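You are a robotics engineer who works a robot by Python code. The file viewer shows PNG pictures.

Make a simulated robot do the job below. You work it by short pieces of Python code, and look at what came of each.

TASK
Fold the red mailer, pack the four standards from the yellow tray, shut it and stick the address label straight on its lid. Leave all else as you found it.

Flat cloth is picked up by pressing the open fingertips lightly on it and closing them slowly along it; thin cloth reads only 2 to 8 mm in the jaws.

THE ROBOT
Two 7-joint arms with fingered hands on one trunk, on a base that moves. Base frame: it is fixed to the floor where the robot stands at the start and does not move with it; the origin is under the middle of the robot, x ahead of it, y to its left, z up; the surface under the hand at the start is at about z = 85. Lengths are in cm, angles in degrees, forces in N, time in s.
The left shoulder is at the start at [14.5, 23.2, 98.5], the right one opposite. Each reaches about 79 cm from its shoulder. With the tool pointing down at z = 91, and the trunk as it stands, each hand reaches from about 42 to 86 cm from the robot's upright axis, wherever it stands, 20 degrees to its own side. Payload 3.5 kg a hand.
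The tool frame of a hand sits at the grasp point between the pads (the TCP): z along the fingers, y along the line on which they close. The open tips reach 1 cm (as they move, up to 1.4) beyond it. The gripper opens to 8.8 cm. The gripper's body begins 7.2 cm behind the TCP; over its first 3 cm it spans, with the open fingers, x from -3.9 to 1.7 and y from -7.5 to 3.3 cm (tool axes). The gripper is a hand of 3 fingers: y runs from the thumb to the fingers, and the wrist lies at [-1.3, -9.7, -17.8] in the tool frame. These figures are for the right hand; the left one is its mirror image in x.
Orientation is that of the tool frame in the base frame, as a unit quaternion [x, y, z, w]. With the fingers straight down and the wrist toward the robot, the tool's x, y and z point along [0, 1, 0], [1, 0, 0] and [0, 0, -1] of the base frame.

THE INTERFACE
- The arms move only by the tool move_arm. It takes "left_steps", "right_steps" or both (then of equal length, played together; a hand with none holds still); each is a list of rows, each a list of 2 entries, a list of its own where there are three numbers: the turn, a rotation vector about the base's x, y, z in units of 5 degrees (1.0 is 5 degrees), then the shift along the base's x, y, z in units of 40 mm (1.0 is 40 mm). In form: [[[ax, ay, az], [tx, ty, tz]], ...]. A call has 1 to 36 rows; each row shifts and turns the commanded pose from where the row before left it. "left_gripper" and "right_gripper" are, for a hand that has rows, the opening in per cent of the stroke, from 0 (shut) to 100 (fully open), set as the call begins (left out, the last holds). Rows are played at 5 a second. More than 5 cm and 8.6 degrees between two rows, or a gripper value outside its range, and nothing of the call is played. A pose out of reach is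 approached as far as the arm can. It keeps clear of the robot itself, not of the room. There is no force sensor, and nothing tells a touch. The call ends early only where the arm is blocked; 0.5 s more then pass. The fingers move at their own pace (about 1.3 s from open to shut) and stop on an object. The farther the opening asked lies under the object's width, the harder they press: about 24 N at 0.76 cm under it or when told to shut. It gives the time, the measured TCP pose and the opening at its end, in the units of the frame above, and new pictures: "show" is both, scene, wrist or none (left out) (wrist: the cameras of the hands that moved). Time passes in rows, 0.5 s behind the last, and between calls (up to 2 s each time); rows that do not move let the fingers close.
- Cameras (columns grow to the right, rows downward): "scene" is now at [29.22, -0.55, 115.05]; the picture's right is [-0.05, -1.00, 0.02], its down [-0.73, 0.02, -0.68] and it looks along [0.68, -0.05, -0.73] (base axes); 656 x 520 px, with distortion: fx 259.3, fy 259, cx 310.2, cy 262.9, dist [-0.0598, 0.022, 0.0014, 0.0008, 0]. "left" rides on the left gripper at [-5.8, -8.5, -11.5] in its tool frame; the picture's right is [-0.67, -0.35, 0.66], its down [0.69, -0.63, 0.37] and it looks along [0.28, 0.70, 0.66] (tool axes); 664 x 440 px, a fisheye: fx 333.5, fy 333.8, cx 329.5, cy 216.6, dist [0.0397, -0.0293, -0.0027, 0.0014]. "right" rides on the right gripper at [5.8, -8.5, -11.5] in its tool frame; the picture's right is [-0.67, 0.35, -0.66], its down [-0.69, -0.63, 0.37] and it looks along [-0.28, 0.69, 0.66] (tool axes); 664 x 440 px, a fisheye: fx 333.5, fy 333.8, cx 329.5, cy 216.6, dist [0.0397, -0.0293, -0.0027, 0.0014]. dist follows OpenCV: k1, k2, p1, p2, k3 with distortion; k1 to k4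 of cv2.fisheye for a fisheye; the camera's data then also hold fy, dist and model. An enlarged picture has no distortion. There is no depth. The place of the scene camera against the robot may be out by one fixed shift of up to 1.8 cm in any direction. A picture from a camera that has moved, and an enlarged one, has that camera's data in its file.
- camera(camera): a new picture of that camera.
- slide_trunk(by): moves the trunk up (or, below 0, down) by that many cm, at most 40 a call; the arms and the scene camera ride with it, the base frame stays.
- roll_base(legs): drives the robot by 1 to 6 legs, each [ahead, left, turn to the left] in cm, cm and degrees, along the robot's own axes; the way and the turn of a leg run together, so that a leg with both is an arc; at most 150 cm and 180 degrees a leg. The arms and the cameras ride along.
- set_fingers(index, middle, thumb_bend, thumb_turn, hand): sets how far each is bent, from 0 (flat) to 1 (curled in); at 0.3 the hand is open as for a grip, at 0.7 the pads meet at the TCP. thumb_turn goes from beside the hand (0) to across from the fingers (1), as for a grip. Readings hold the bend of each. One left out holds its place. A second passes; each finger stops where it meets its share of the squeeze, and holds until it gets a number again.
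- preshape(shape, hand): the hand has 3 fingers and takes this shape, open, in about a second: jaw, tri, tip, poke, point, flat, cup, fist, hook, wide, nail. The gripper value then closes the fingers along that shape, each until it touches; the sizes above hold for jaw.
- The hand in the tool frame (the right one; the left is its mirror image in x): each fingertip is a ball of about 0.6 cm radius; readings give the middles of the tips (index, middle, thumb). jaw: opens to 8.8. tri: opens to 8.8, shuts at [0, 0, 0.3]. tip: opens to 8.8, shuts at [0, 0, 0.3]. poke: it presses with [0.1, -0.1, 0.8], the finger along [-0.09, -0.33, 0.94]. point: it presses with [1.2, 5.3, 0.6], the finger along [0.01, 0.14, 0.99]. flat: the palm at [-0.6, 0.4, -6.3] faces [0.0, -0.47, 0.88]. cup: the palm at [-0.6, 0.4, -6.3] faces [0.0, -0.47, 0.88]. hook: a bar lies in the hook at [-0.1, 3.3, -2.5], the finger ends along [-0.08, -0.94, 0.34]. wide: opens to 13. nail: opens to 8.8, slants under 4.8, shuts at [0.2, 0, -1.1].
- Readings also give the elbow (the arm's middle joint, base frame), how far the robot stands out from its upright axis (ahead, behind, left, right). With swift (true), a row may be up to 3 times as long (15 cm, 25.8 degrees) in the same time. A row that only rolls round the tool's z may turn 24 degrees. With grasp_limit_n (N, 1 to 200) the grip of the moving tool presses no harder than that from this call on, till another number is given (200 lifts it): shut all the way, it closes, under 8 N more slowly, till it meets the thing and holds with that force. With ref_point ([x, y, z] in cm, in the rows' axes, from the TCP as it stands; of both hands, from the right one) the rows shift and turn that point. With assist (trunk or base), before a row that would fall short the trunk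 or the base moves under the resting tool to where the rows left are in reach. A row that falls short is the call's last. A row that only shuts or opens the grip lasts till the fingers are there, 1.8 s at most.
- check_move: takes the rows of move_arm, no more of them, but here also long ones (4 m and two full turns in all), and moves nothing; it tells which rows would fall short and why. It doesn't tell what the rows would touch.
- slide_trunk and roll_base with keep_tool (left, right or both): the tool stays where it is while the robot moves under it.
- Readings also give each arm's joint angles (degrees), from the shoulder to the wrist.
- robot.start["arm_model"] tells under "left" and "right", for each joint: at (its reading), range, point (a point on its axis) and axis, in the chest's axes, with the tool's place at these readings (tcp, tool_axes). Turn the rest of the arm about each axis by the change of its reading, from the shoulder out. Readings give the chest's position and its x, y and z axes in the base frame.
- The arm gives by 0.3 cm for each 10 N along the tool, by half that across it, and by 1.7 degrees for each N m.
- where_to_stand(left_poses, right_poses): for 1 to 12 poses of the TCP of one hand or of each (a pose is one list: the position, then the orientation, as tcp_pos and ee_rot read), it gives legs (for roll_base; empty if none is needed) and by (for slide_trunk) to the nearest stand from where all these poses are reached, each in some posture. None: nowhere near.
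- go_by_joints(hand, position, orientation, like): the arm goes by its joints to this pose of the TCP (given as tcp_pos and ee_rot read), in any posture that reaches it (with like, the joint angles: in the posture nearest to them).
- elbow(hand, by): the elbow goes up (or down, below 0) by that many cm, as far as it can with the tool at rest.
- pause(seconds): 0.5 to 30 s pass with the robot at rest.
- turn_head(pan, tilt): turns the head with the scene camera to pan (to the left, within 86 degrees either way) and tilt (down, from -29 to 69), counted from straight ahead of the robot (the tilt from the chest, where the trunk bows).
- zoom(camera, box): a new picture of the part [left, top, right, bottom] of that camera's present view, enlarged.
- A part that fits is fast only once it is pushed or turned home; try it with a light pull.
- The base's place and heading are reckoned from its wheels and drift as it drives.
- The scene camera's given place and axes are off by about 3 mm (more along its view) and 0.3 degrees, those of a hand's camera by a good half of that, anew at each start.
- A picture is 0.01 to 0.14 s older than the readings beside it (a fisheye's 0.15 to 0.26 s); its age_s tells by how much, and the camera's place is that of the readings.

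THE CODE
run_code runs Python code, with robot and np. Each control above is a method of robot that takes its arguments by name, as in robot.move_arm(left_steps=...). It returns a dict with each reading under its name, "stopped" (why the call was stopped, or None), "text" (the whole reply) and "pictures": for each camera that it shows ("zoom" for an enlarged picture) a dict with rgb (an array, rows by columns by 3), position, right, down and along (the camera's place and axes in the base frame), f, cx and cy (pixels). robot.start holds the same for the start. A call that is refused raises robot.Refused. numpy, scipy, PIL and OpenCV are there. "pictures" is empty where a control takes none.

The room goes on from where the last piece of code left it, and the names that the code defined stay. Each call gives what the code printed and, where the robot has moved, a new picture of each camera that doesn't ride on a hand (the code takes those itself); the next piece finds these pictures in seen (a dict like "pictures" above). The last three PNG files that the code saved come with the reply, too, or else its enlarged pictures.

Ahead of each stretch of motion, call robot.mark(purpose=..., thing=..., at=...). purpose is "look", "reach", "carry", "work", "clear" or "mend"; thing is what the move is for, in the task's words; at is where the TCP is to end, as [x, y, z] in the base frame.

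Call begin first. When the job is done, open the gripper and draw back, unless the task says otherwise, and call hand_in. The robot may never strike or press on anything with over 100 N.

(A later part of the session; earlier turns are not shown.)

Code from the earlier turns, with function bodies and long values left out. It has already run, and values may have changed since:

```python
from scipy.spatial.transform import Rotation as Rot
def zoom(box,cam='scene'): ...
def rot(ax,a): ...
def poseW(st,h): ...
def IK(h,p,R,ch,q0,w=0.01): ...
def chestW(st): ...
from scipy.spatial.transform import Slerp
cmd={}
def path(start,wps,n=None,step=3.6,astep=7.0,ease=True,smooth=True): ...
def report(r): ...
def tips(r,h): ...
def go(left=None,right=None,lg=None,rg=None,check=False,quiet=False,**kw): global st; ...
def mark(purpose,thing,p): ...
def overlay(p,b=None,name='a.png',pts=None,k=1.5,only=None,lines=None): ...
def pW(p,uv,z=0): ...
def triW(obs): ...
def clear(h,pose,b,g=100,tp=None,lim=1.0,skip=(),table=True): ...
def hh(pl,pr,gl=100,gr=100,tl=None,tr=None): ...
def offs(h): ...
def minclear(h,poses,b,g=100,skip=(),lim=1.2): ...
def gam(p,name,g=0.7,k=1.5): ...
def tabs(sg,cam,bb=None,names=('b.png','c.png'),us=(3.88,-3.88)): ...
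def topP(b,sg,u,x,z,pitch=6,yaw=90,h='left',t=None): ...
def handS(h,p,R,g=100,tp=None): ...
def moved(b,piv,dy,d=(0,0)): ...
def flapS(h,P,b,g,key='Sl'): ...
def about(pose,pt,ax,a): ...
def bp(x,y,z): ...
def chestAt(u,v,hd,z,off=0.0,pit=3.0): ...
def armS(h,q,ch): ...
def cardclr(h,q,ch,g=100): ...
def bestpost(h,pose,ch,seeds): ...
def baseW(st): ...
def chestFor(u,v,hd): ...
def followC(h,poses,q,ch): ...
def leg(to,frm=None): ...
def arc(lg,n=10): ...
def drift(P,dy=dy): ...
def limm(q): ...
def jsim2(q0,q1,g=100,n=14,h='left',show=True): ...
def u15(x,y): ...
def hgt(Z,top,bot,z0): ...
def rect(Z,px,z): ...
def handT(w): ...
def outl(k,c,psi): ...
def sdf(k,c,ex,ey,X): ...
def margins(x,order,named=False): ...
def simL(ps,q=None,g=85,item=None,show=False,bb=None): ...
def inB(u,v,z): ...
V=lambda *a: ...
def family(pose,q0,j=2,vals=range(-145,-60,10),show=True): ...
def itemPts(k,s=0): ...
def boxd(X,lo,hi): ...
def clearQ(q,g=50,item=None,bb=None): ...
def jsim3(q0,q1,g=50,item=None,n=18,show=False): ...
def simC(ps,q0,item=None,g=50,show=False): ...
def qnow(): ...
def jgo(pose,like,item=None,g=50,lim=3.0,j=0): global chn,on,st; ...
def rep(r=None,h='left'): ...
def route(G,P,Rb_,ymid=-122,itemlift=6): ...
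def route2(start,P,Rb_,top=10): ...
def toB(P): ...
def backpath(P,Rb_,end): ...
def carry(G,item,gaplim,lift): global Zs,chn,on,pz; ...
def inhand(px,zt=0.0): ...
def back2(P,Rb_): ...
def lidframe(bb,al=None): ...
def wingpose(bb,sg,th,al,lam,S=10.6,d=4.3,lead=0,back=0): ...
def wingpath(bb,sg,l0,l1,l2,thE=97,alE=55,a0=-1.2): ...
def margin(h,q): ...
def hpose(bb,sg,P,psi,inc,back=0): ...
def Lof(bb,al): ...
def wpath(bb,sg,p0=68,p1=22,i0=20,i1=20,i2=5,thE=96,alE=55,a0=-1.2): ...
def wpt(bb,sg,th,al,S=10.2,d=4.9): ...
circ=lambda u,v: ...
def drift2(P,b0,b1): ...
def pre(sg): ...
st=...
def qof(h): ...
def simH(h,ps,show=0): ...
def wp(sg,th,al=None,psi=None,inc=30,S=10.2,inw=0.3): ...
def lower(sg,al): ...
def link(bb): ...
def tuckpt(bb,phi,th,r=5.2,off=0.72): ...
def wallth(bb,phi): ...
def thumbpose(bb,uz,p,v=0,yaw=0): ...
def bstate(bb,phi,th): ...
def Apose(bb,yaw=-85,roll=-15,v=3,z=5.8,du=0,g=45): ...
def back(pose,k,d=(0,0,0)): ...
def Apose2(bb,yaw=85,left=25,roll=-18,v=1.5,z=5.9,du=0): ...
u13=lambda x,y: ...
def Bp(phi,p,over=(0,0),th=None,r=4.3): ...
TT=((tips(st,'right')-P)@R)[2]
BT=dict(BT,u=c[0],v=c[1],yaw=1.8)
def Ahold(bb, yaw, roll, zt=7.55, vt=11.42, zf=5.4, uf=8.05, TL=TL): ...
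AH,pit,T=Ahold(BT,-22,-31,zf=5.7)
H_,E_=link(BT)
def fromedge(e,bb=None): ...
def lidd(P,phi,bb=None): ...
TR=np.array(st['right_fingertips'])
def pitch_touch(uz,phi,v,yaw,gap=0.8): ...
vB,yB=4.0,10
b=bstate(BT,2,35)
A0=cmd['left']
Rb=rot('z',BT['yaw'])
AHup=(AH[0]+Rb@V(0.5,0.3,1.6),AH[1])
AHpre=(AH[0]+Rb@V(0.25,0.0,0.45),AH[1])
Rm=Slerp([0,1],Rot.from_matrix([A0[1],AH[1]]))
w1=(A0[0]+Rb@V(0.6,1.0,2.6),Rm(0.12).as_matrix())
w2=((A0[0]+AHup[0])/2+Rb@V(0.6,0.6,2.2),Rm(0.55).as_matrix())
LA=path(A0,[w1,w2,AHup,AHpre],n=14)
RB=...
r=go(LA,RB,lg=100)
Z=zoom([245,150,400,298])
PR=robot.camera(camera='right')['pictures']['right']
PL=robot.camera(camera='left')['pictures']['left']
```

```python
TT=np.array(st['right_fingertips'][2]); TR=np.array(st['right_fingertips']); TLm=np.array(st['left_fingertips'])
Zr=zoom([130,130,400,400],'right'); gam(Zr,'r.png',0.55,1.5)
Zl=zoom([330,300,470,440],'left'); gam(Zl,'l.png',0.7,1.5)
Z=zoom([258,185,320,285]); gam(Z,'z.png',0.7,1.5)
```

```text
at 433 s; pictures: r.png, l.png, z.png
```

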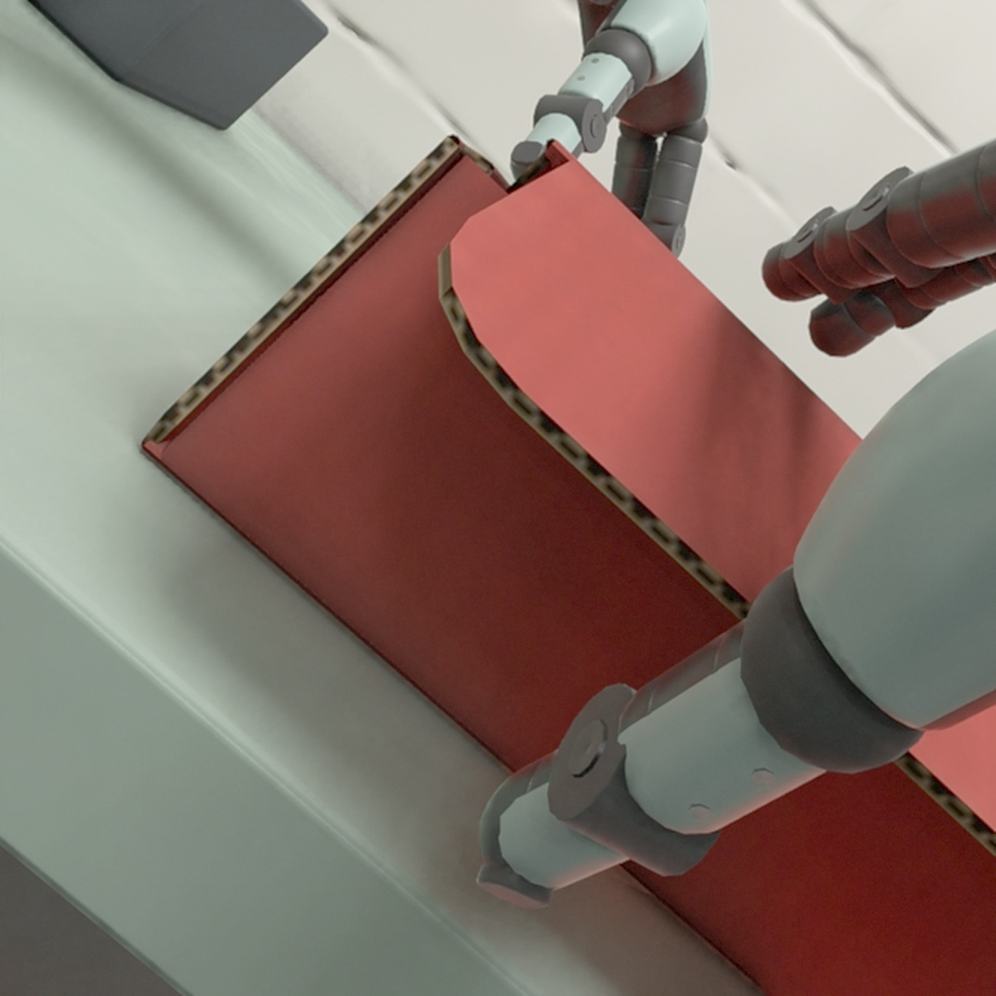

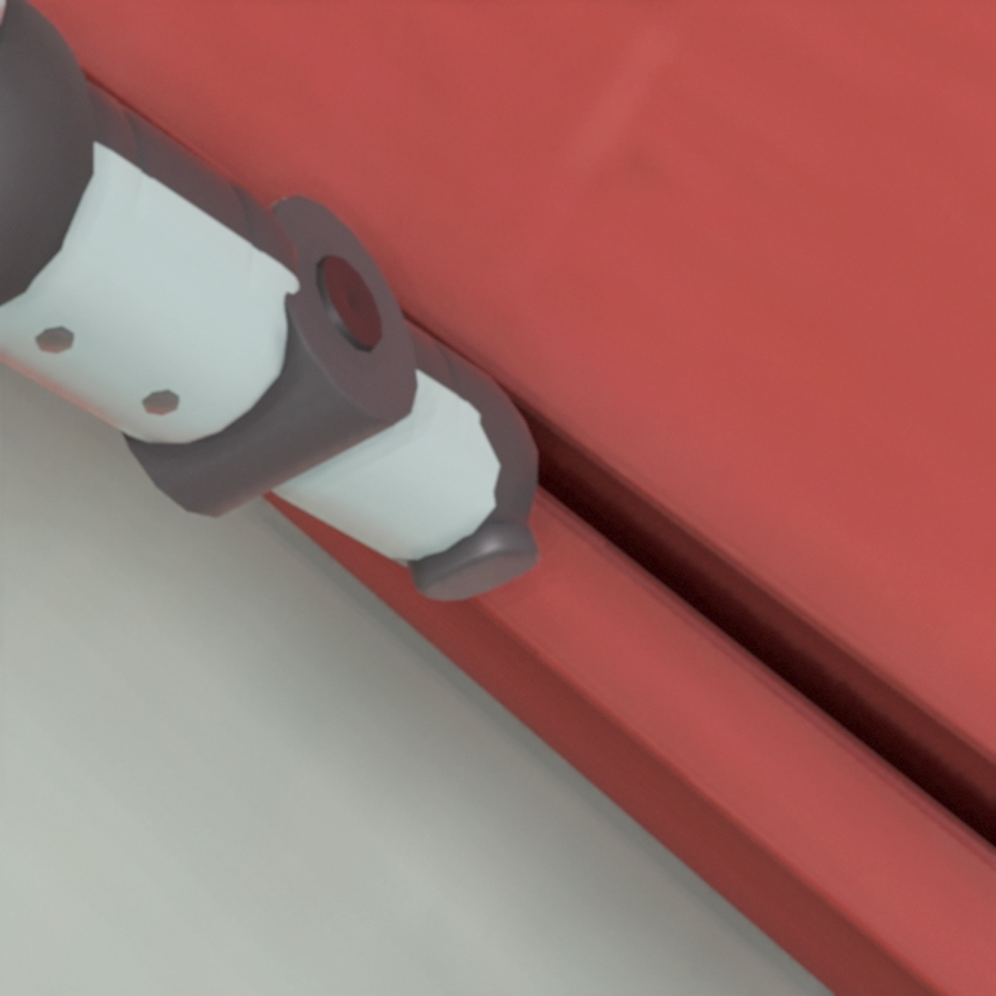

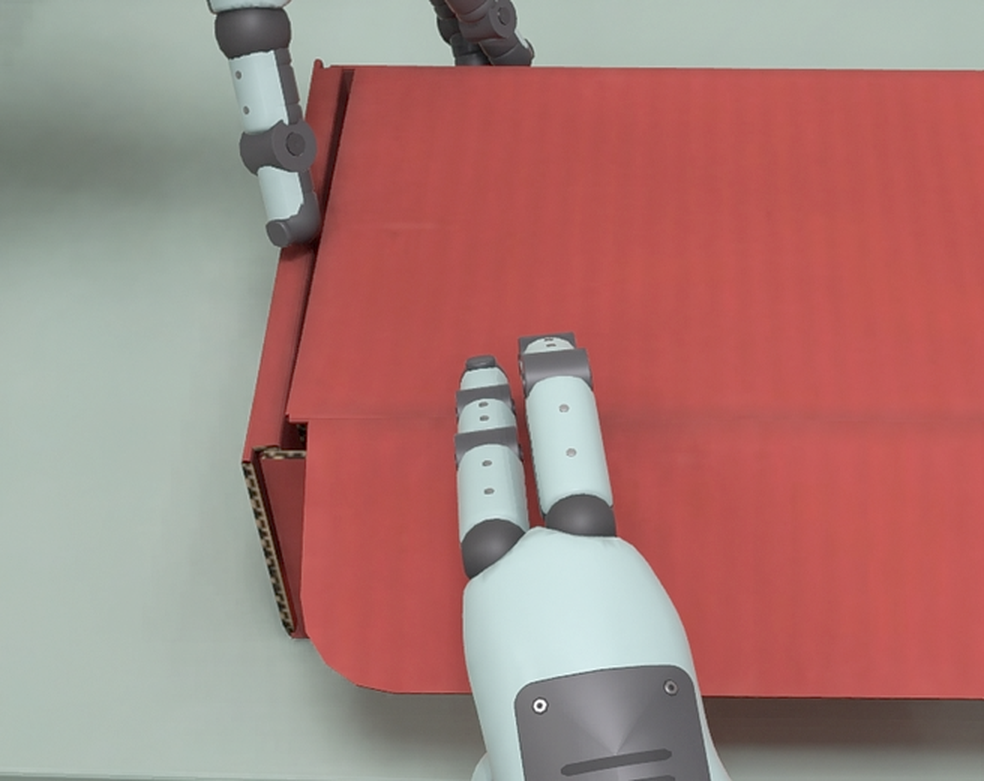

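```python
for nm,a,c in [('FLtop',(243,461),(452,137)),('lidFL',(287,415),(552,140)),('tuckroot',(309,421),(572,160)),('FLbot',(291,637),(143,445)),('tuckcorner',(400,692),(522,392))]:
    X,e=triW([(Z,u15(*a)),(Zr,u15(*c))]); print(nm,toB(X).round(2),np.round(e,2))
X,e=triW([(Z,u15(296,145)),(Zl,u15(350,303))]); print('hub',toB(X).round(2),e)
X,e=triW([(Z,u15(279,234)),(Zl,u15(478,572))]); print('nail',toB(X).round(2),e)
for z in (4.5,5.0,5.5):
    print(z,[toB(pW(Z,u15(*p),z)).round(2)[:2].tolist() for p in [(430,693),(900,697)]],[toB(pW(Zr,u15(*p),z)).round(2)[:2].tolist() for p in [(560,428),(745,600),(990,828)]])
for z in (6.85,7.0): print([toB(pW(Zl,u15(*p),z)).round(2)[:2].tolist() for p in [(545,490),(990,845),(480,600),(900,935)]])
print([toB(pW(Zl,u15(*p),z)).round(2)[:2].tolist() for p,z in [((520,400),7.6),((990,760),7.8)]])
```

```text
FLtop [-7.47 11.66  6.76] [0.02 0.02]
lidFL [-7.1  10.47  7.99] [0.03 0.03]
tuckroot [-7.26  9.94  7.97] [0.02 0.02]
FLbot [-7.26 11.62 -0.63] [0.02 0.02]
tuckcorner [-12.88   7.65   4.98] [0.04 0.04]
hub [ 0.46 11.02  9.69] [0.06, 0.06]
nail [-0.9  11.56  7.95] [0.08, 0.08]
4.5 [[-12.57, 6.99], [-12.53, -3.92]] [[-8.81, 6.78], [-8.86, 2.48], [-8.96, -3.58]]
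5.0 [[-12.92, 6.92], [-12.87, -3.85]] [[-13.01, 7.04], [-13.05, 3.81], [-13.12, -0.74]]
5.5 [[-13.26, 6.84], [-13.22, -3.78]] [[-17.21, 7.31], [-17.24, 5.14], [-17.28, 2.1]]
[[-1.03, 10.81], [-4.17, 10.81], [-1.04, 11.67], [-3.95, 11.58]]
[[-1.03, 10.83], [-4.13, 10.83], [-1.04, 11.68], [-3.92, 11.59]]
[[-0.6, 10.55], [-3.77, 10.56]]
at 433 s; pictures: none, as the robot has not moved
```

```python
b=bstate(BT,4,28)
eR=poseW(st,'right')[0]-cmd['right'][0]
tl=tips(st,'left'); 
ydir=cmd['left'][1][:,1]; Rr=Rot.from_rotvec(-np.radians(3)*V(ydir[0],ydir[1],0)/np.hypot(ydir[0],ydir[1])).as_matrix()
tc=cmd['left'][0]+cmd['left'][1]@TLm[2]
A1=(tc+Rr@(cmd['left'][0]-tc)+Rb@V(-0.3,0.06,-0.38),Rr@cmd['left'][1])
print('A tips cmd',toB(A1[0]+TLm@A1[1].T).round(2).tolist(),'z axis',A1[1][:,2].round(2),cmd['left'][1][:,2].round(2))
def TP(uz,p,v=None,yaw=None):
    P=thumbpose(BT,uz,p,vB if v is None else v,yB if yaw is None else yaw); return (P[0]-eR,P[1])
off=V(-0.2,-1.04)
wps=[TP(V(-12.88,4.87)+off+V(-0.35,-0.3),50),TP(V(-11.2,5.9)+off+V(0.2,0.05),50),TP(V(-9.5,7.6)+off+V(0.45,0.15),50),TP(V(-8.0,8.75)+off+V(0.6,0.2),50),TP(V(-6.3,9.0)+off+V(0.7,0.2),50)]
RB=path(cmd['right'],wps,n=15)
LA=path(cmd['left'],[A1],n=3)
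print([toB(p+eR+R@TT).round(1)[[0,2]].tolist() for p,R in RB])
simH('right',RB)
mark('mend','tuck flap of the red mailer',RB[-1][0])
r=go(LA,RB)
print(toB(tips(r,'left')).round(2).tolist(),toB(tips(r,'right')).round(2).tolist()); print(r['left_fingertips'],r['right_fingertips'])
b=bstate(BT,35.6,74.6)
Z=zoom([245,140,400,290]); overlay(Z,b,'a.png',only=['L','T','al','ar','F'],pts=np.vstack([tips(r,'left'),tips(r,'right')]))
PR=robot.camera(camera='right')['pictures']['right']; PL=robot.camera(camera='left')['pictures']['left']
overlay(PR,b,'r.png',only=['L','T','al','F'],pts=np.vstack([tips(r,'left'),tips(r,'right')])); overlay(PL,b,'l.png',only=['L','T','al'],pts=np.vstack([tips(r,'left'),tips(r,'right')]))
```

```text
A tips cmd [[7.92, 6.43, 6.28], [8.44, 7.52, 5.26], [-0.61, 11.51, 7.65]] z axis [-0.37 -0.45 -0.81] [-0.35 -0.41 -0.84]
[[-13.6, 2.2], [-13.5, 3.0], [-13.4, 3.6], [-12.9, 4.1], [-12.1, 4.4], [-11.3, 4.8], [-10.7, 5.3], [-10.2, 5.9], [-9.6, 6.4], [-9.0, 6.9], [-8.4, 7.5], [-7.7, 7.9], [-7.0, 8.0], [-6.2, 8.1], [-5.8, 8.2]]
right 15 err 0.0 margin 20 dq 2.0 card 26.7 end [  67.   27.  -63.  116.   11. -103.  109.]
left tcp [ 0.73 11.65  6.65] err [ 0.15  0.06 -0.25] aerr [-0.2  0.1  0.2] gap 7.9 bend [0.29, 0.3, 0.36, 0.97] elbow [-26.  33.  35.] q [ 116.   42. -130.   65.   -7.   46.  145.]
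    tips [[5.19, 8.98, 5.97], [5.35, 10.0, 5.01], [-3.55, 13.66, 7.29]]
right tcp [-6.26  6.66 12.33] err [-0.03 -0.01  0.08] aerr [ 0.4 -0.5  0.3] gap 8.83 bend [0.28, 0.3, 0.3, 0.97] elbow [-25. -27.  11.] q [  68.   27.  -64.  115.   10. -103.  110.]
    tips [[-3.07, 7.89, 16.24], [-2.61, 6.5, 15.91], [-9.31, 6.05, 8.39]]
t 436.4 chest [-58.3    1.    25.42]
[[8.45, 6.44, 5.97], [8.64, 7.45, 5.01], [-0.14, 11.39, 7.29]] [[0.16, 5.61, 16.24], [0.58, 4.2, 15.91], [-6.14, 3.96, 8.39]]
[[-0.44, 5.23, 0.1], [0.93, 5.08, 0.36], [0.0, -4.76, 0.16]] [[0.54, 5.17, 0.13], [-0.91, 5.01, 0.46], [0.02, -5.02, 0.1]]
at 438 s; pictures: scene, a.png, r.png, l.png
```

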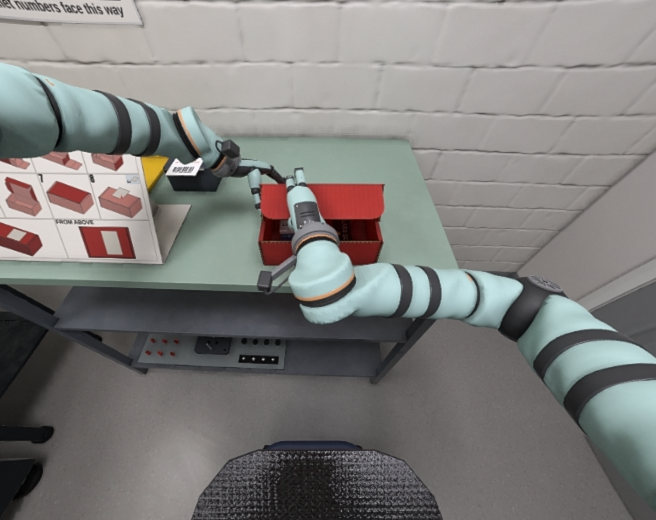

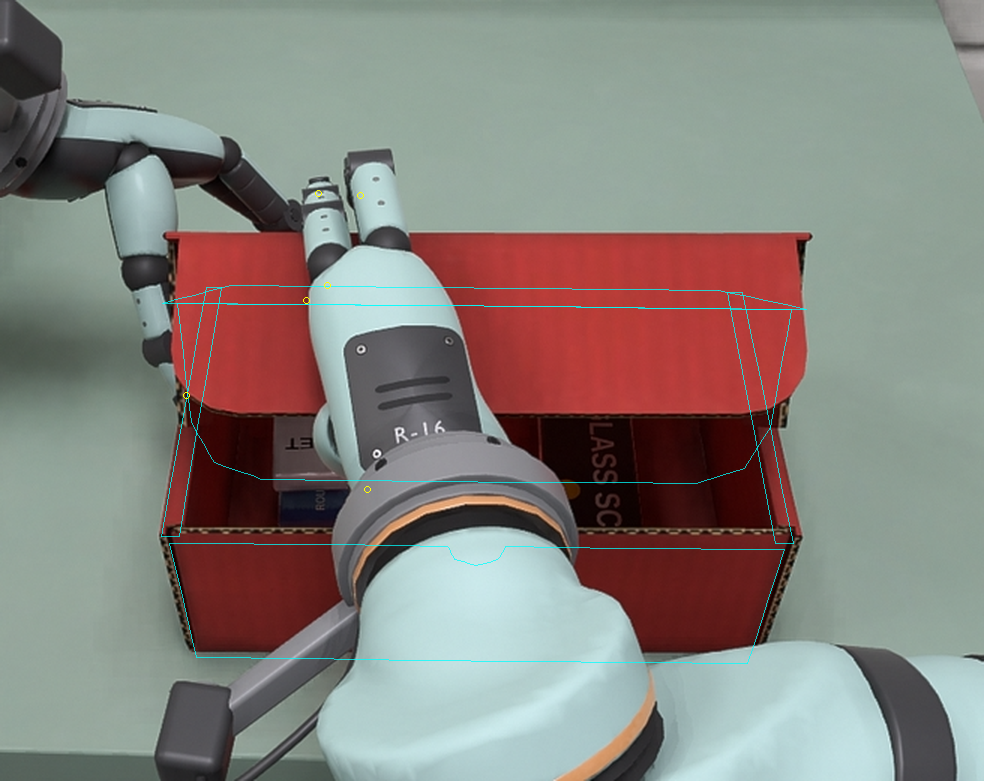

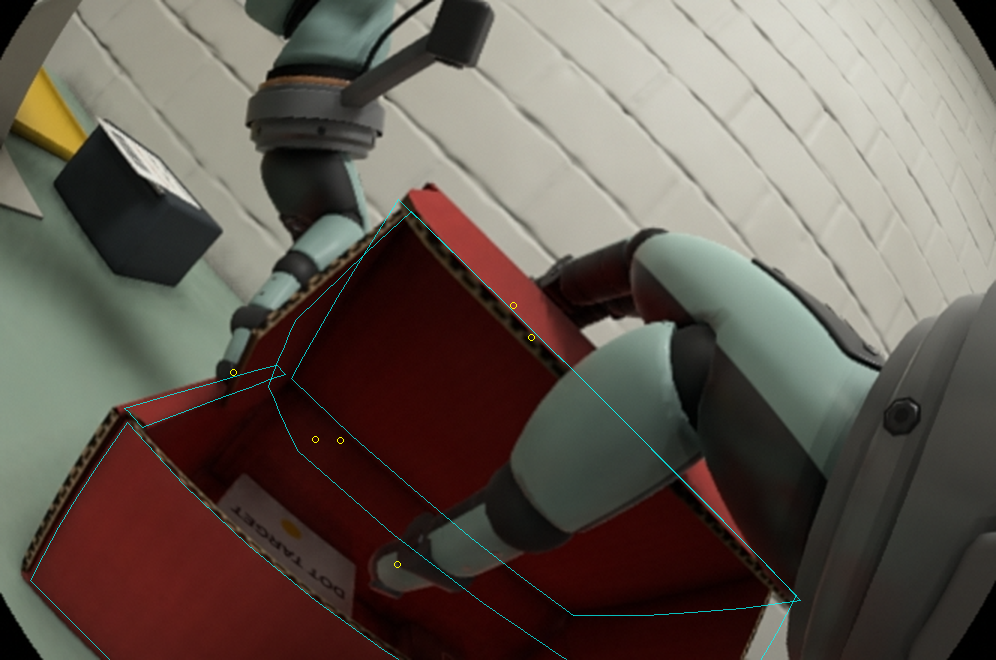

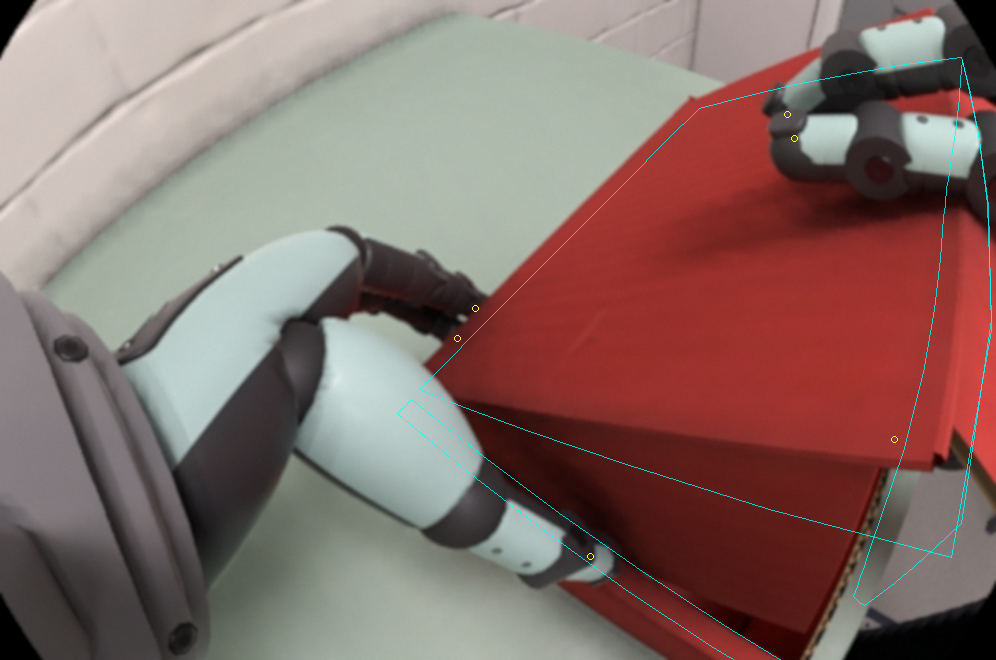

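```python
Z=zoom([250,170,395,275]); gam(Z,'z.png',0.6,1.5)
Zr=zoom([40,100,340,400],'right'); gam(Zr,'r.png',0.5,1.5)
Zl=zoom([300,170,664,440],'left'); gam(Zl,'l.png',0.6,1.5)
```

```text
at 442 s; pictures: z.png, r.png, l.png
```

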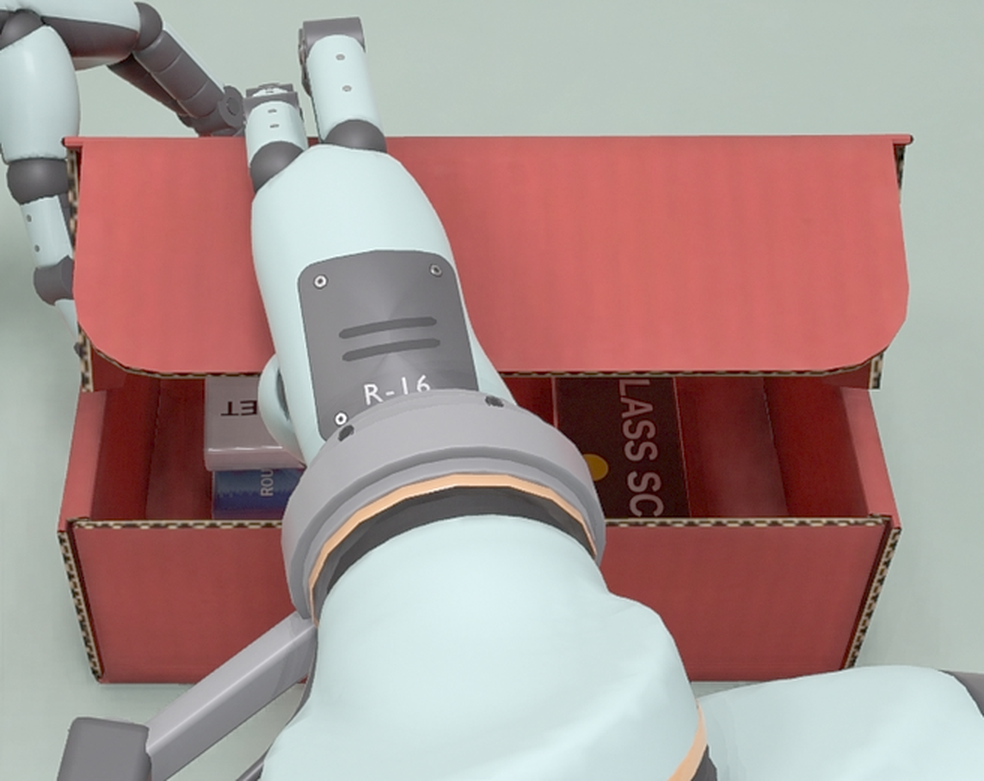

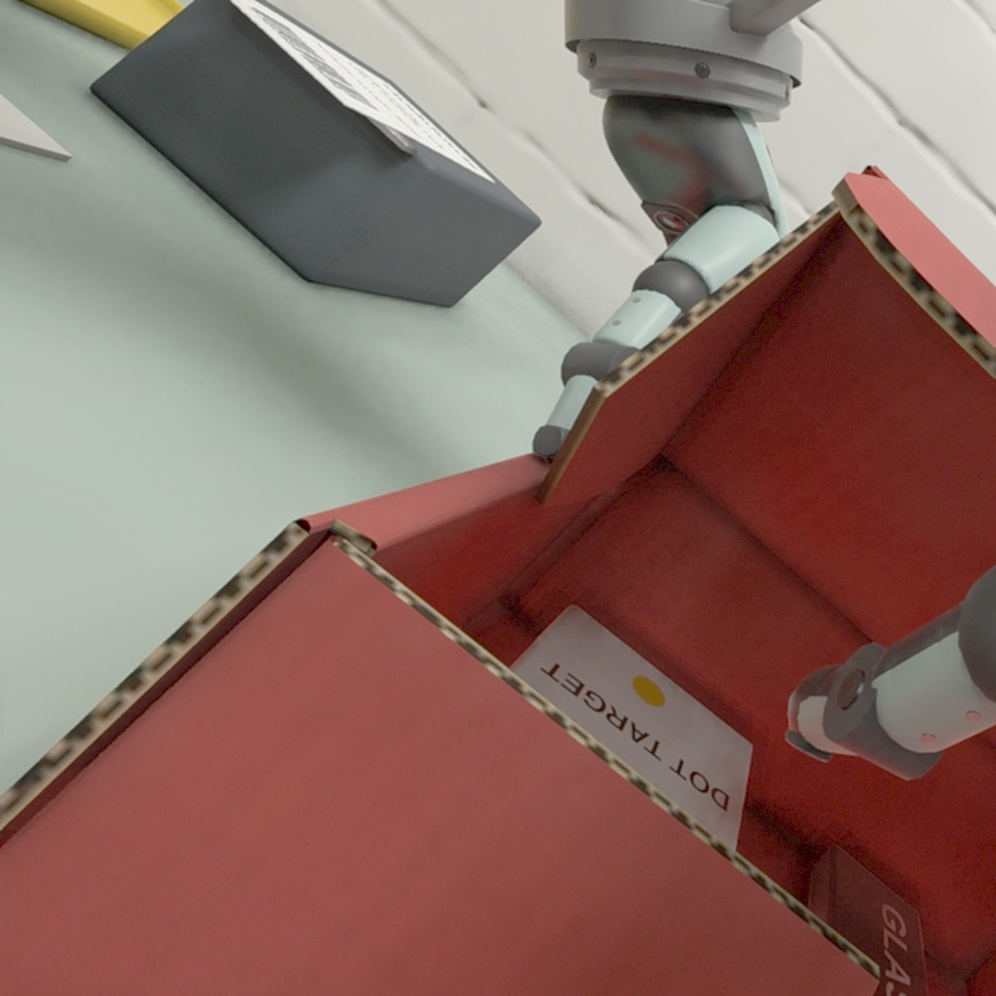

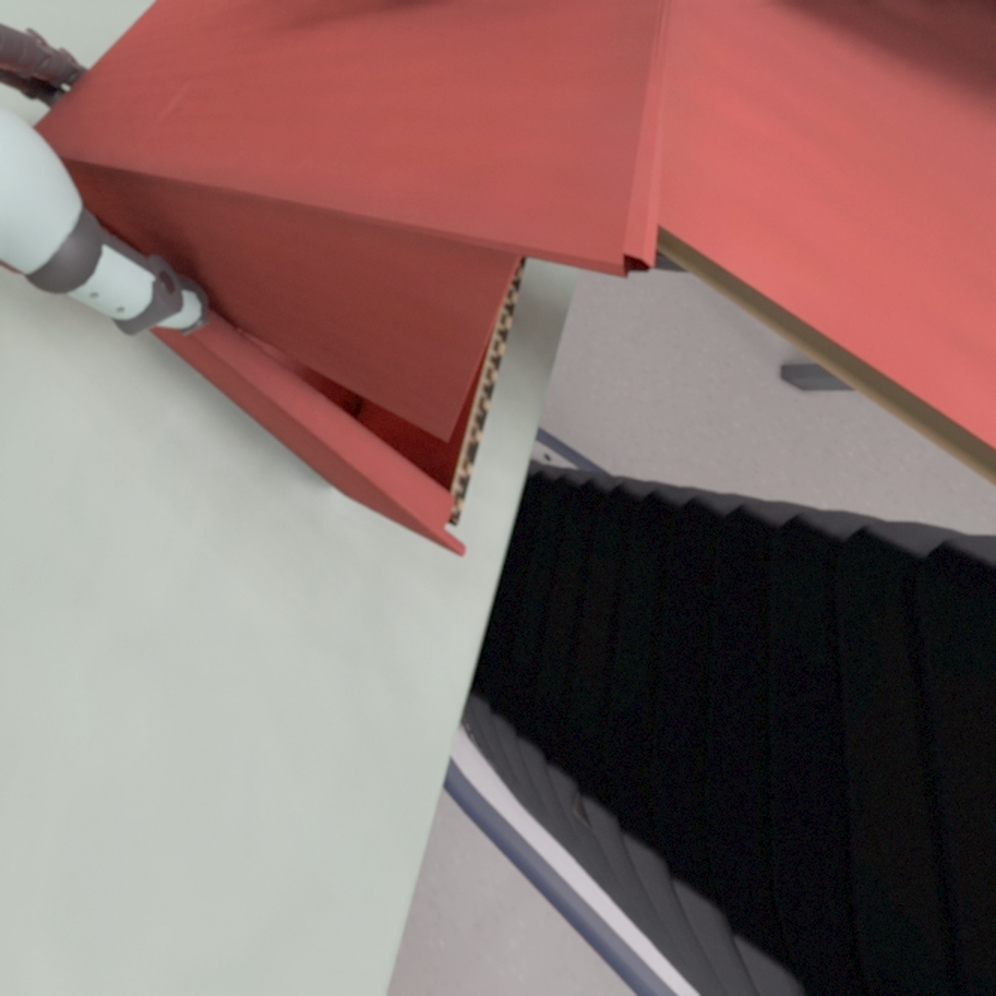

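```python
for nm,obs in [('FLtop',[(Z,(58,531)),(Zr,(298,521)),(Zl,(462,553))]),('lidFL',[(Z,(63,140)),(Zr,(872,168)),(Zl,(636,264))]),('wingfront',[(Z,(86,388)),(Zr,(599,392)),(Zl,(449,440))]),('tuckside',[(Z,(74,310)),(Zr,(848,178))])]:
    X,e=triW([(p,u15(*a)) for p,a in obs]); print(nm,toB(X).round(2),np.round(e,2))
for nm,px,z in [('FLtop',(58,531),6.85),('FRtop',(901,528),6.85),('FLbot',(99,682),-0.4),('lidFL',(63,140),17),('lidFR',(913,139),17)]:
    print(nm,toB(pW(Z,u15(*px),z)).round(2))
for z in (12.5,13,13.5,14): print(z,toB(pW(Z,u15(600,373),z)).round(2),toB(pW(Z,u15(180,374),z)).round(2),toB(pW(Zr,u15(990,362),z)).round(2))
Z2=zoom([360,175,395,245]); gam(Z2,'z.png',0.5,1.5)
Zr2=zoom([420,250,664,440],'right'); gam(Zr2,'r.png',0.5,1.5)
report(st)
```

```text
FLtop [-7.43 11.53  6.82] [0.17 0.13 0.09]
lidFL [-3.16 10.38 16.58] [0.11 0.11 0.11]
wingfront [-5.21 10.57 10.06] [0.21 0.16 0.18]
tuckside [-7.55  9.72 15.13] [0.01 0.01]
FLtop [-7.24 11.49  6.85]
FRtop [ -6.78 -11.9    6.85]
FLbot [-7.07 11.4  -0.4 ]
lidFL [-3.55 10.24 17.  ]
lidFR [ -3.2  -10.46  17.  ]
12.5 [-6.73 -3.05 12.5 ] [-6.92  7.54 12.5 ] [-22.66   8.26  12.5 ]
13 [-7.26 -2.98 13.  ] [-7.45  7.44 13.  ] [-19.14   7.8   13.  ]
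13.5 [-7.79 -2.91 13.5 ] [-7.98  7.34 13.5 ] [-15.62   7.34  13.5 ]
14 [-8.32 -2.84 14.  ] [-8.51  7.23 14.  ] [-12.11   6.88  14.  ]
left tcp [ 0.73 11.65  6.65] err [ 0.15  0.06 -0.25] aerr [-0.2  0.1  0.2] gap 7.9 bend [0.29, 0.3, 0.36, 0.97] elbow [-26.  33.  35.] q [ 116.   42. -130.   65.   -7.   46.  145.]
    tips [[5.19, 8.98, 5.97], [5.35, 10.0, 5.01], [-3.55, 13.66, 7.29]]
right tcp [-6.26  6.66 12.33] err [-0.03 -0.01  0.08] aerr [ 0.4 -0.5  0.3] gap 8.83 bend [0.28, 0.3, 0.3, 0.97] elbow [-25. -27.  11.] q [  68.   27.  -64.  115.   10. -103.  110.]
    tips [[-3.07, 7.89, 16.24], [-2.61, 6.5, 15.91], [-9.31, 6.05, 8.39]]
t 436.4 chest [-58.3    1.    25.42]
at 445 s; pictures: z.png, r.png
```

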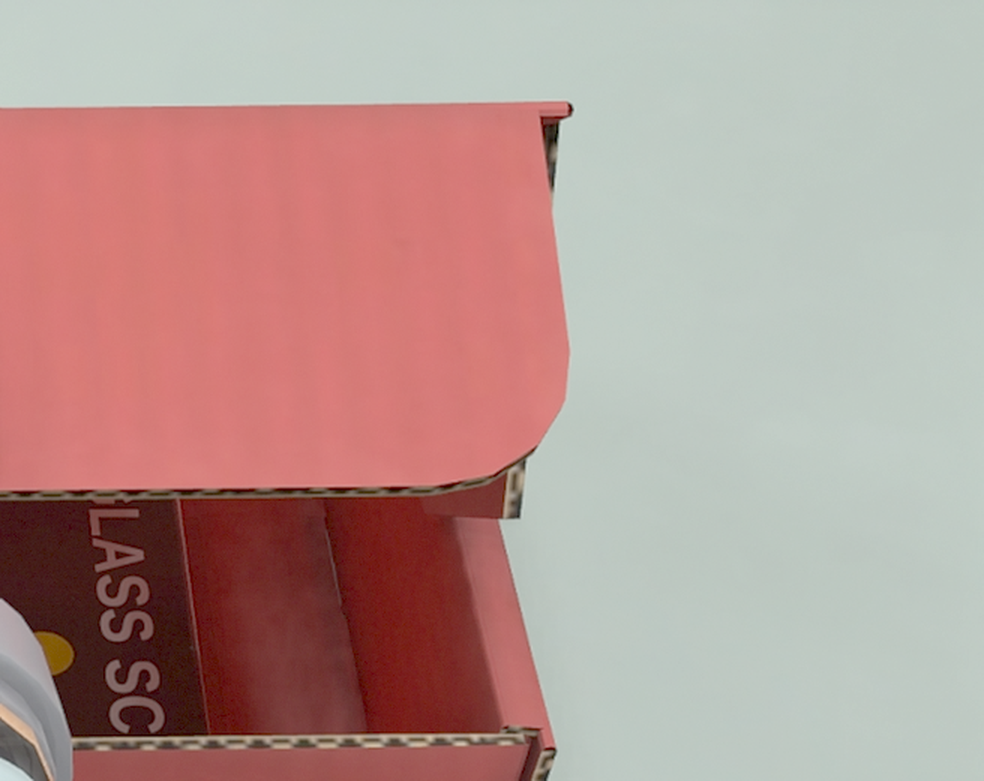

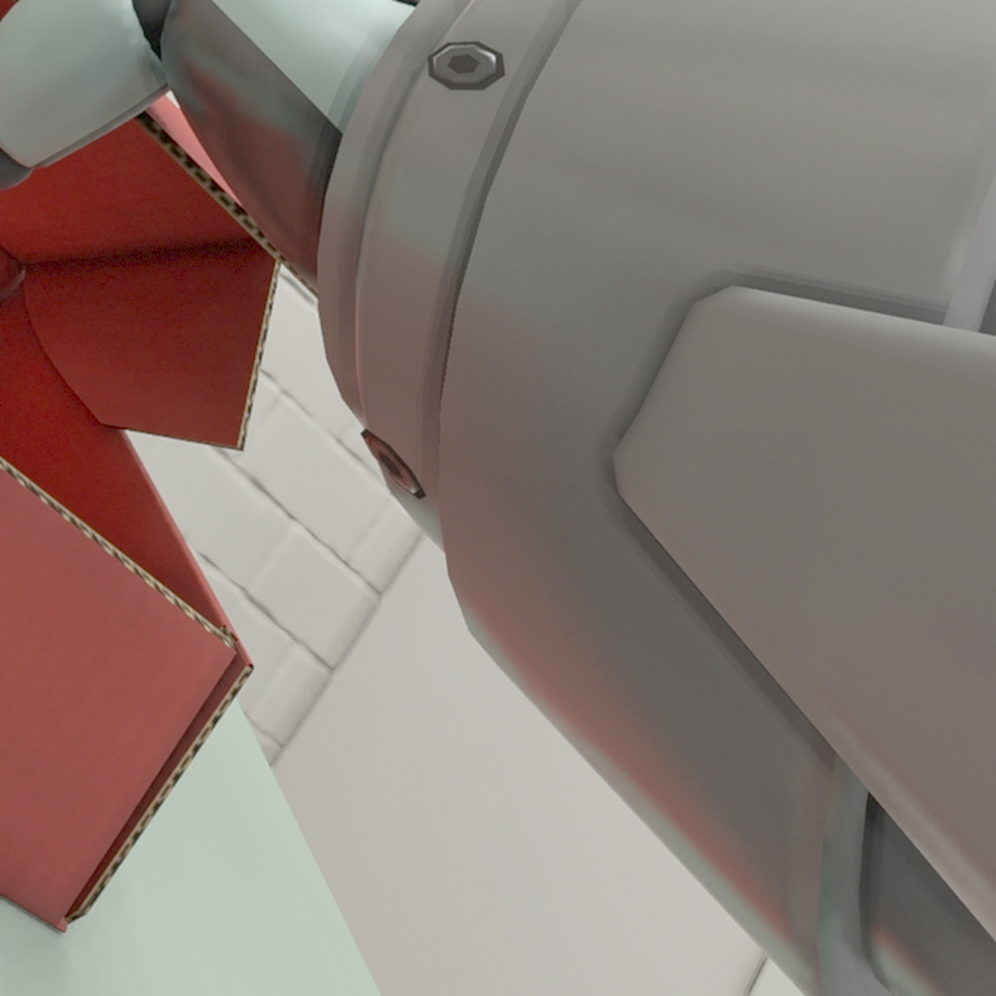

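```python
c=V(BT['u'],BT['v'],0)+rot('z',BT['yaw'])@V(0.4,-0.15,0)
BT=dict(BT,u=c[0],v=c[1],yaw=2.9); b=bstate(BT,42.5,20); Rb=rot('z',BT['yaw'])
print(toB(tips(st,'right')).round(2).tolist())
eR=V(0.15,0,-0.05); vB=4.2; yB=9
def TP(uz,p,v=None,yaw=None):
    P=thumbpose(BT,uz,p,vB if v is None else v,yB if yaw is None else yaw); return (P[0]-eR,P[1])
RB=path(cmd['right'],[TP((-8.6,9.9),50),TP((-11.2,12.0),46),TP((-11.8,15.0),30),TP((-11.4,17.6),12)],n=12)
for th in (20,5,-10):
    print(th,minclear('right',RB[3:],bstate(BT,42.5,th),100,lim=1.0))
print([hh(poseW(st,'left'),P) for P in RB[::2]])
simH('right',RB,3)
# preview of the fold
seq=[(42.5,-5,3),(42,15,6),(40,35,12),(38,55,20),(36,75,27)]
PF=[TP(tuckpt(BT,f,t,r=5.3),p) for f,t,p in seq]
for (f,t,p),P in zip(seq,PF): print(f,t,p,tuckpt(BT,f,t,r=5.3).round(2),hh(poseW(st,'left'),P),clear('right',(P[0]+eR,P[1]),bstate(BT,f,t),100,lim=1.0))
simH('right',RB+path(RB[-1],PF,n=16),4)
print(robot.start['arm_model']['right'] if False else '')
go(right=RB+path(RB[-1],PF,n=16),check=True)
```

```text
[[-0.13, 5.76, 16.24], [0.26, 4.35, 15.91], [-6.46, 4.24, 8.39]]
20 {}
5 {}
-10 {'th/T': (0.86, 8), 'thtip/T': (0.95, 8)}
[(np.float64(6.8), 'cam', 'idx'), (np.float64(6.8), 'cam', 'idx'), (np.float64(6.4), 'cam', 'idx'), (np.float64(6.0), 'cam', 'idx'), (np.float64(5.6), 'cam', 'idx'), (np.float64(5.4), 'cam', 'idx')]
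right 12 err 0.0 margin 8 dq 7.0 card 26.8 end [  70.   -3.  -21.  107.   66. -156.   99.]
    0 [-7.1  6.6 12.8] [  67.   27.  -62.  117.   12. -105.  108.] [-25. -27.  11.]
    3 [-10.8   6.5  16.3] [  65.   20.  -52.  125.   27. -121.  102.] [-26. -24.  10.]
    6 [-10.6   6.6  17.6] [  66.   12.  -40.  120.   45. -133.   98.] [-26. -20.  10.]
    9 [-10.    6.7  18.5] [  69.    3.  -27.  112.   60. -148.   98.] [-27. -15.  10.]
42.5 -5 3 [-8.67 17.84] (np.float64(5.4), 'cam', 'idx') {'th/T': 0.69, 'thtip/T': 0.01}
42 15 6 [-8.85 15.89] (np.float64(5.4), 'cam', 'idx') {'th/T': 0.6, 'thtip/T': 0.01}
40 35 12 [-8.62 13.73] (np.float64(5.6), 'cam', 'idx') {'th/T': 0.48, 'thtip/T': 0.01}
38 55 20 [-7.82 11.86] (np.float64(5.9), 'cam', 'idx') {'th/T': 0.36, 'thtip/T': 0.01}
36 75 27 [-6.56 10.46] (np.float64(6.0), 'th', 'idxtip') {'th/T': 0.21, 'thtip/T': 0.01}
right 28 err 0.0 margin 8 dq 7.0 card 26.1 end [  65.   15.  -40.  109.   37. -113.   89.]
    0 [-7.1  6.6 12.8] [  67.   27.  -62.  117.   12. -105.  108.] [-25. -27.  11.]
    4 [-10.8   6.5  16.8] [  66.   18.  -48.  124.   34. -124.  101.] [-26. -23.  10.]
    8 [-10.3   6.7  18.2] [  68.    6.  -31.  115.   55. -142.   98.] [-26. -17.  10.]
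    12 [-9.   6.8 18.8] [  71.   -2.  -20.  105.   66. -155.   98.] [-27. -13.  11.]
    16 [-6.8  6.9 17.9] [  75.   -2.  -17.   96.   69. -153.   96.] [-26. -12.  13.]
    20 [-6.8  6.9 14.8] [  68.    6.  -28.  104.   57. -135.   91.] [-26. -17.  10.]
    24 [-6.1  6.9 13.5] [  66.   12.  -36.  108.   45. -122.   89.] [-26. -20.  10.]

28 rows: every row is in reach
right fingertips at the last pose, as now bent (base frame): [[51.8, 3.6, 99.9], [52.2, 2.1, 100.2], [43.9, 4.8, 96.2]]
at 447 s; pictures: scene
```

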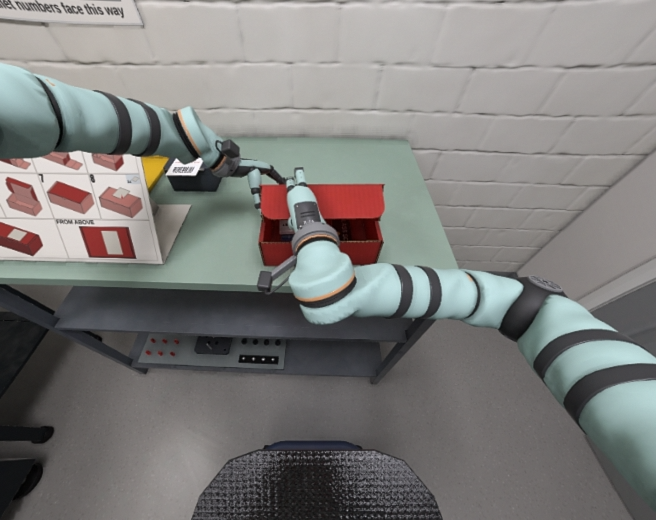

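```python
yB=14; vB=3.8
RB=path(cmd['right'],[TP((-8.6,9.9),50,4.2,9),TP((-11.2,12.0),46,4.1,10),TP((-11.8,15.0),30,3.9,13),TP((-11.4,17.6),13)],n=12)
simH('right',RB)
mark('mend','tuck flap of the red mailer',RB[-1][0])
r=go(right=RB)
print(toB(tips(r,'left')).round(2).tolist(),toB(tips(r,'right')).round(2).tolist()); print(r['left_fingertips'],r['right_fingertips'])
b=bstate(BT,42.5,-5)
Z=zoom([245,140,400,290]); overlay(Z,b,'a.png',only=['L','T','al','ar','F'],pts=np.vstack([tips(r,'left'),tips(r,'right')]))
PR=robot.camera(camera='right')['pictures']['right']; PL=robot.camera(camera='left')['pictures']['left']
overlay(PR,b,'r.png',only=['L','T','al','F'],pts=np.vstack([tips(r,'left'),tips(r,'right')])); overlay(PL,b,'l.png',only=['L','T','al'],pts=np.vstack([tips(r,'left'),tips(r,'right')]))
```

```text
right 12 err 0.0 margin 19 dq 7.0 card 26.8 end [  74.   10.  -28.  109.   74. -145.  101.]
left tcp [ 0.8  11.56  6.68] err [ 0.22 -0.03 -0.22] aerr [-0.3  0.2  0.1] gap 7.77 bend [0.3, 0.3, 0.38, 0.97] elbow [-26.  33.  35.] q [ 116.   42. -130.   66.   -7.   45.  144.]
    tips [[5.02, 8.92, 6.0], [5.41, 9.9, 5.03], [-3.34, 13.48, 7.37]]
right tcp [-9.47  6.85 18.7 ] err [ 0.24  0.09 -0.18] aerr [-0.1  0.   0. ] gap 8.77 bend [0.3, 0.3, 0.3, 0.97] elbow [-23. -20.  15.] q [  76.   14.  -32.  110.   75. -140.  102.]
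    tips [[-4.93, 8.7, 19.56], [-4.44, 7.43, 19.37], [-14.27, 5.55, 17.52]]
t 450.7 chest [-58.15   0.92  25.52]
[[8.0, 6.38, 6.0], [8.44, 7.34, 5.03], [-0.12, 11.36, 7.37]] [[-1.95, 6.66, 19.56], [-1.52, 5.37, 19.37], [-11.43, 3.99, 17.52]]
[[-0.48, 5.0, 0.16], [0.93, 5.08, 0.36], [-0.06, -4.61, 0.13]] [[0.45, 4.95, 0.25], [-0.91, 5.01, 0.46], [0.15, -5.11, 0.04]]
at 453 s; pictures: scene, a.png, r.png, l.png
```

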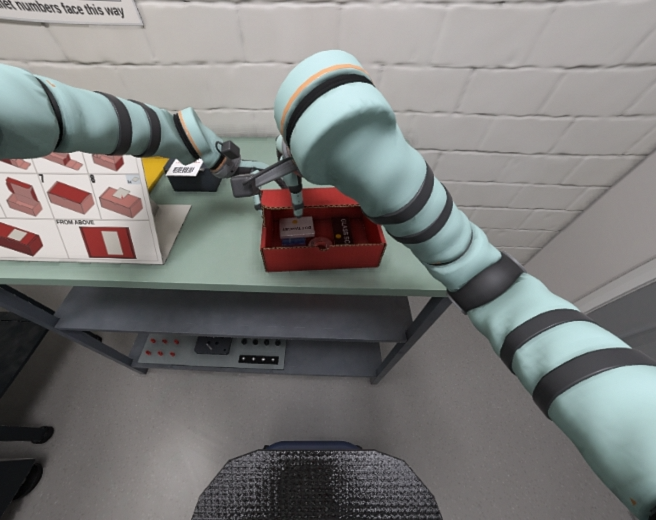

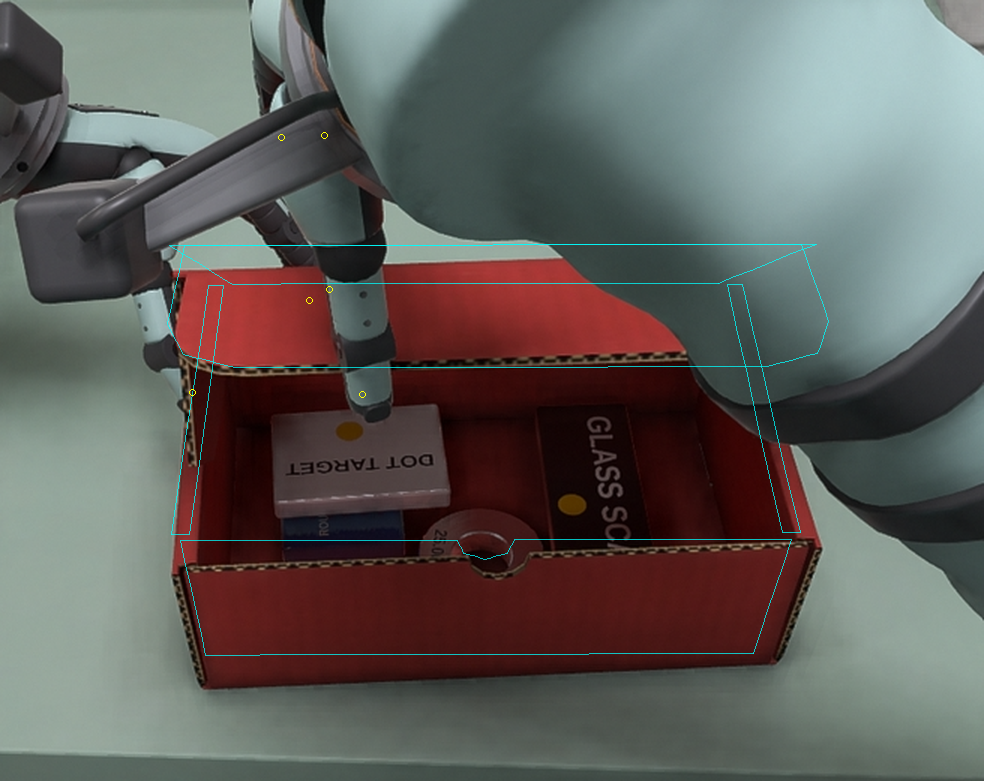

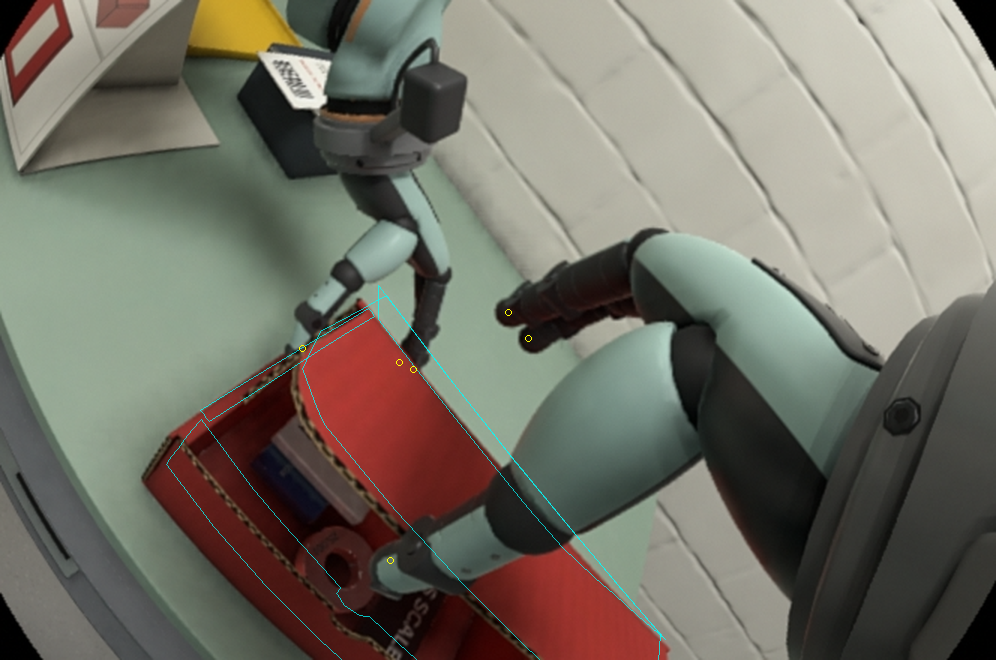

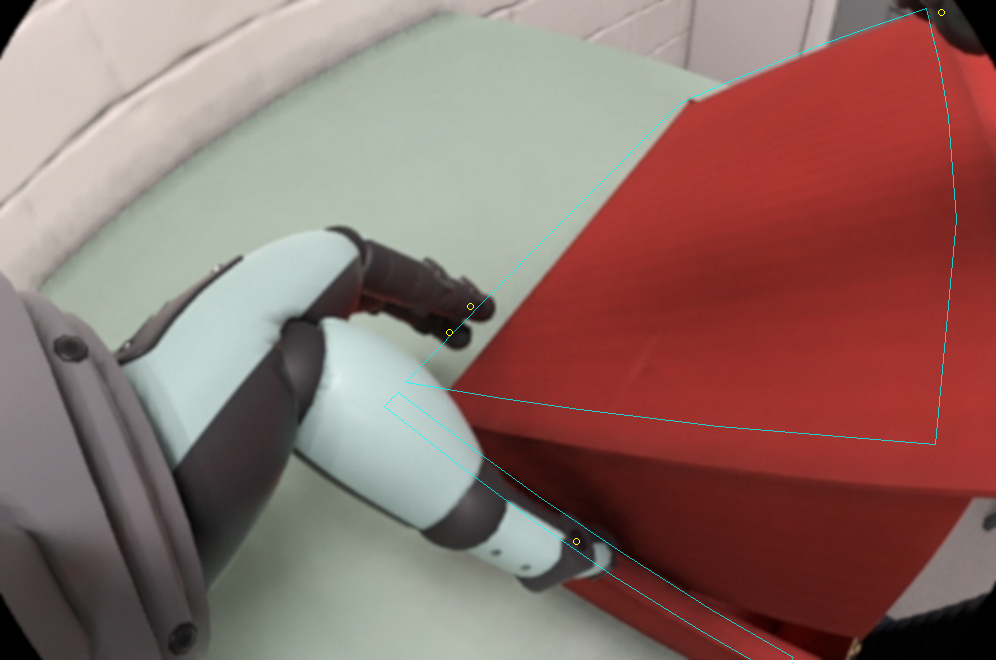

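```python
Z=zoom([250,170,395,280]); gam(Z,'z.png',0.6,1.5)
Zr=zoom([80,170,320,410],'right'); gam(Zr,'r.png',0.55,1.5)
Zl=zoom([260,170,530,440],'left'); gam(Zl,'l.png',0.6,1.5)
```

```text
at 457 s; pictures: z.png, r.png, l.png
```

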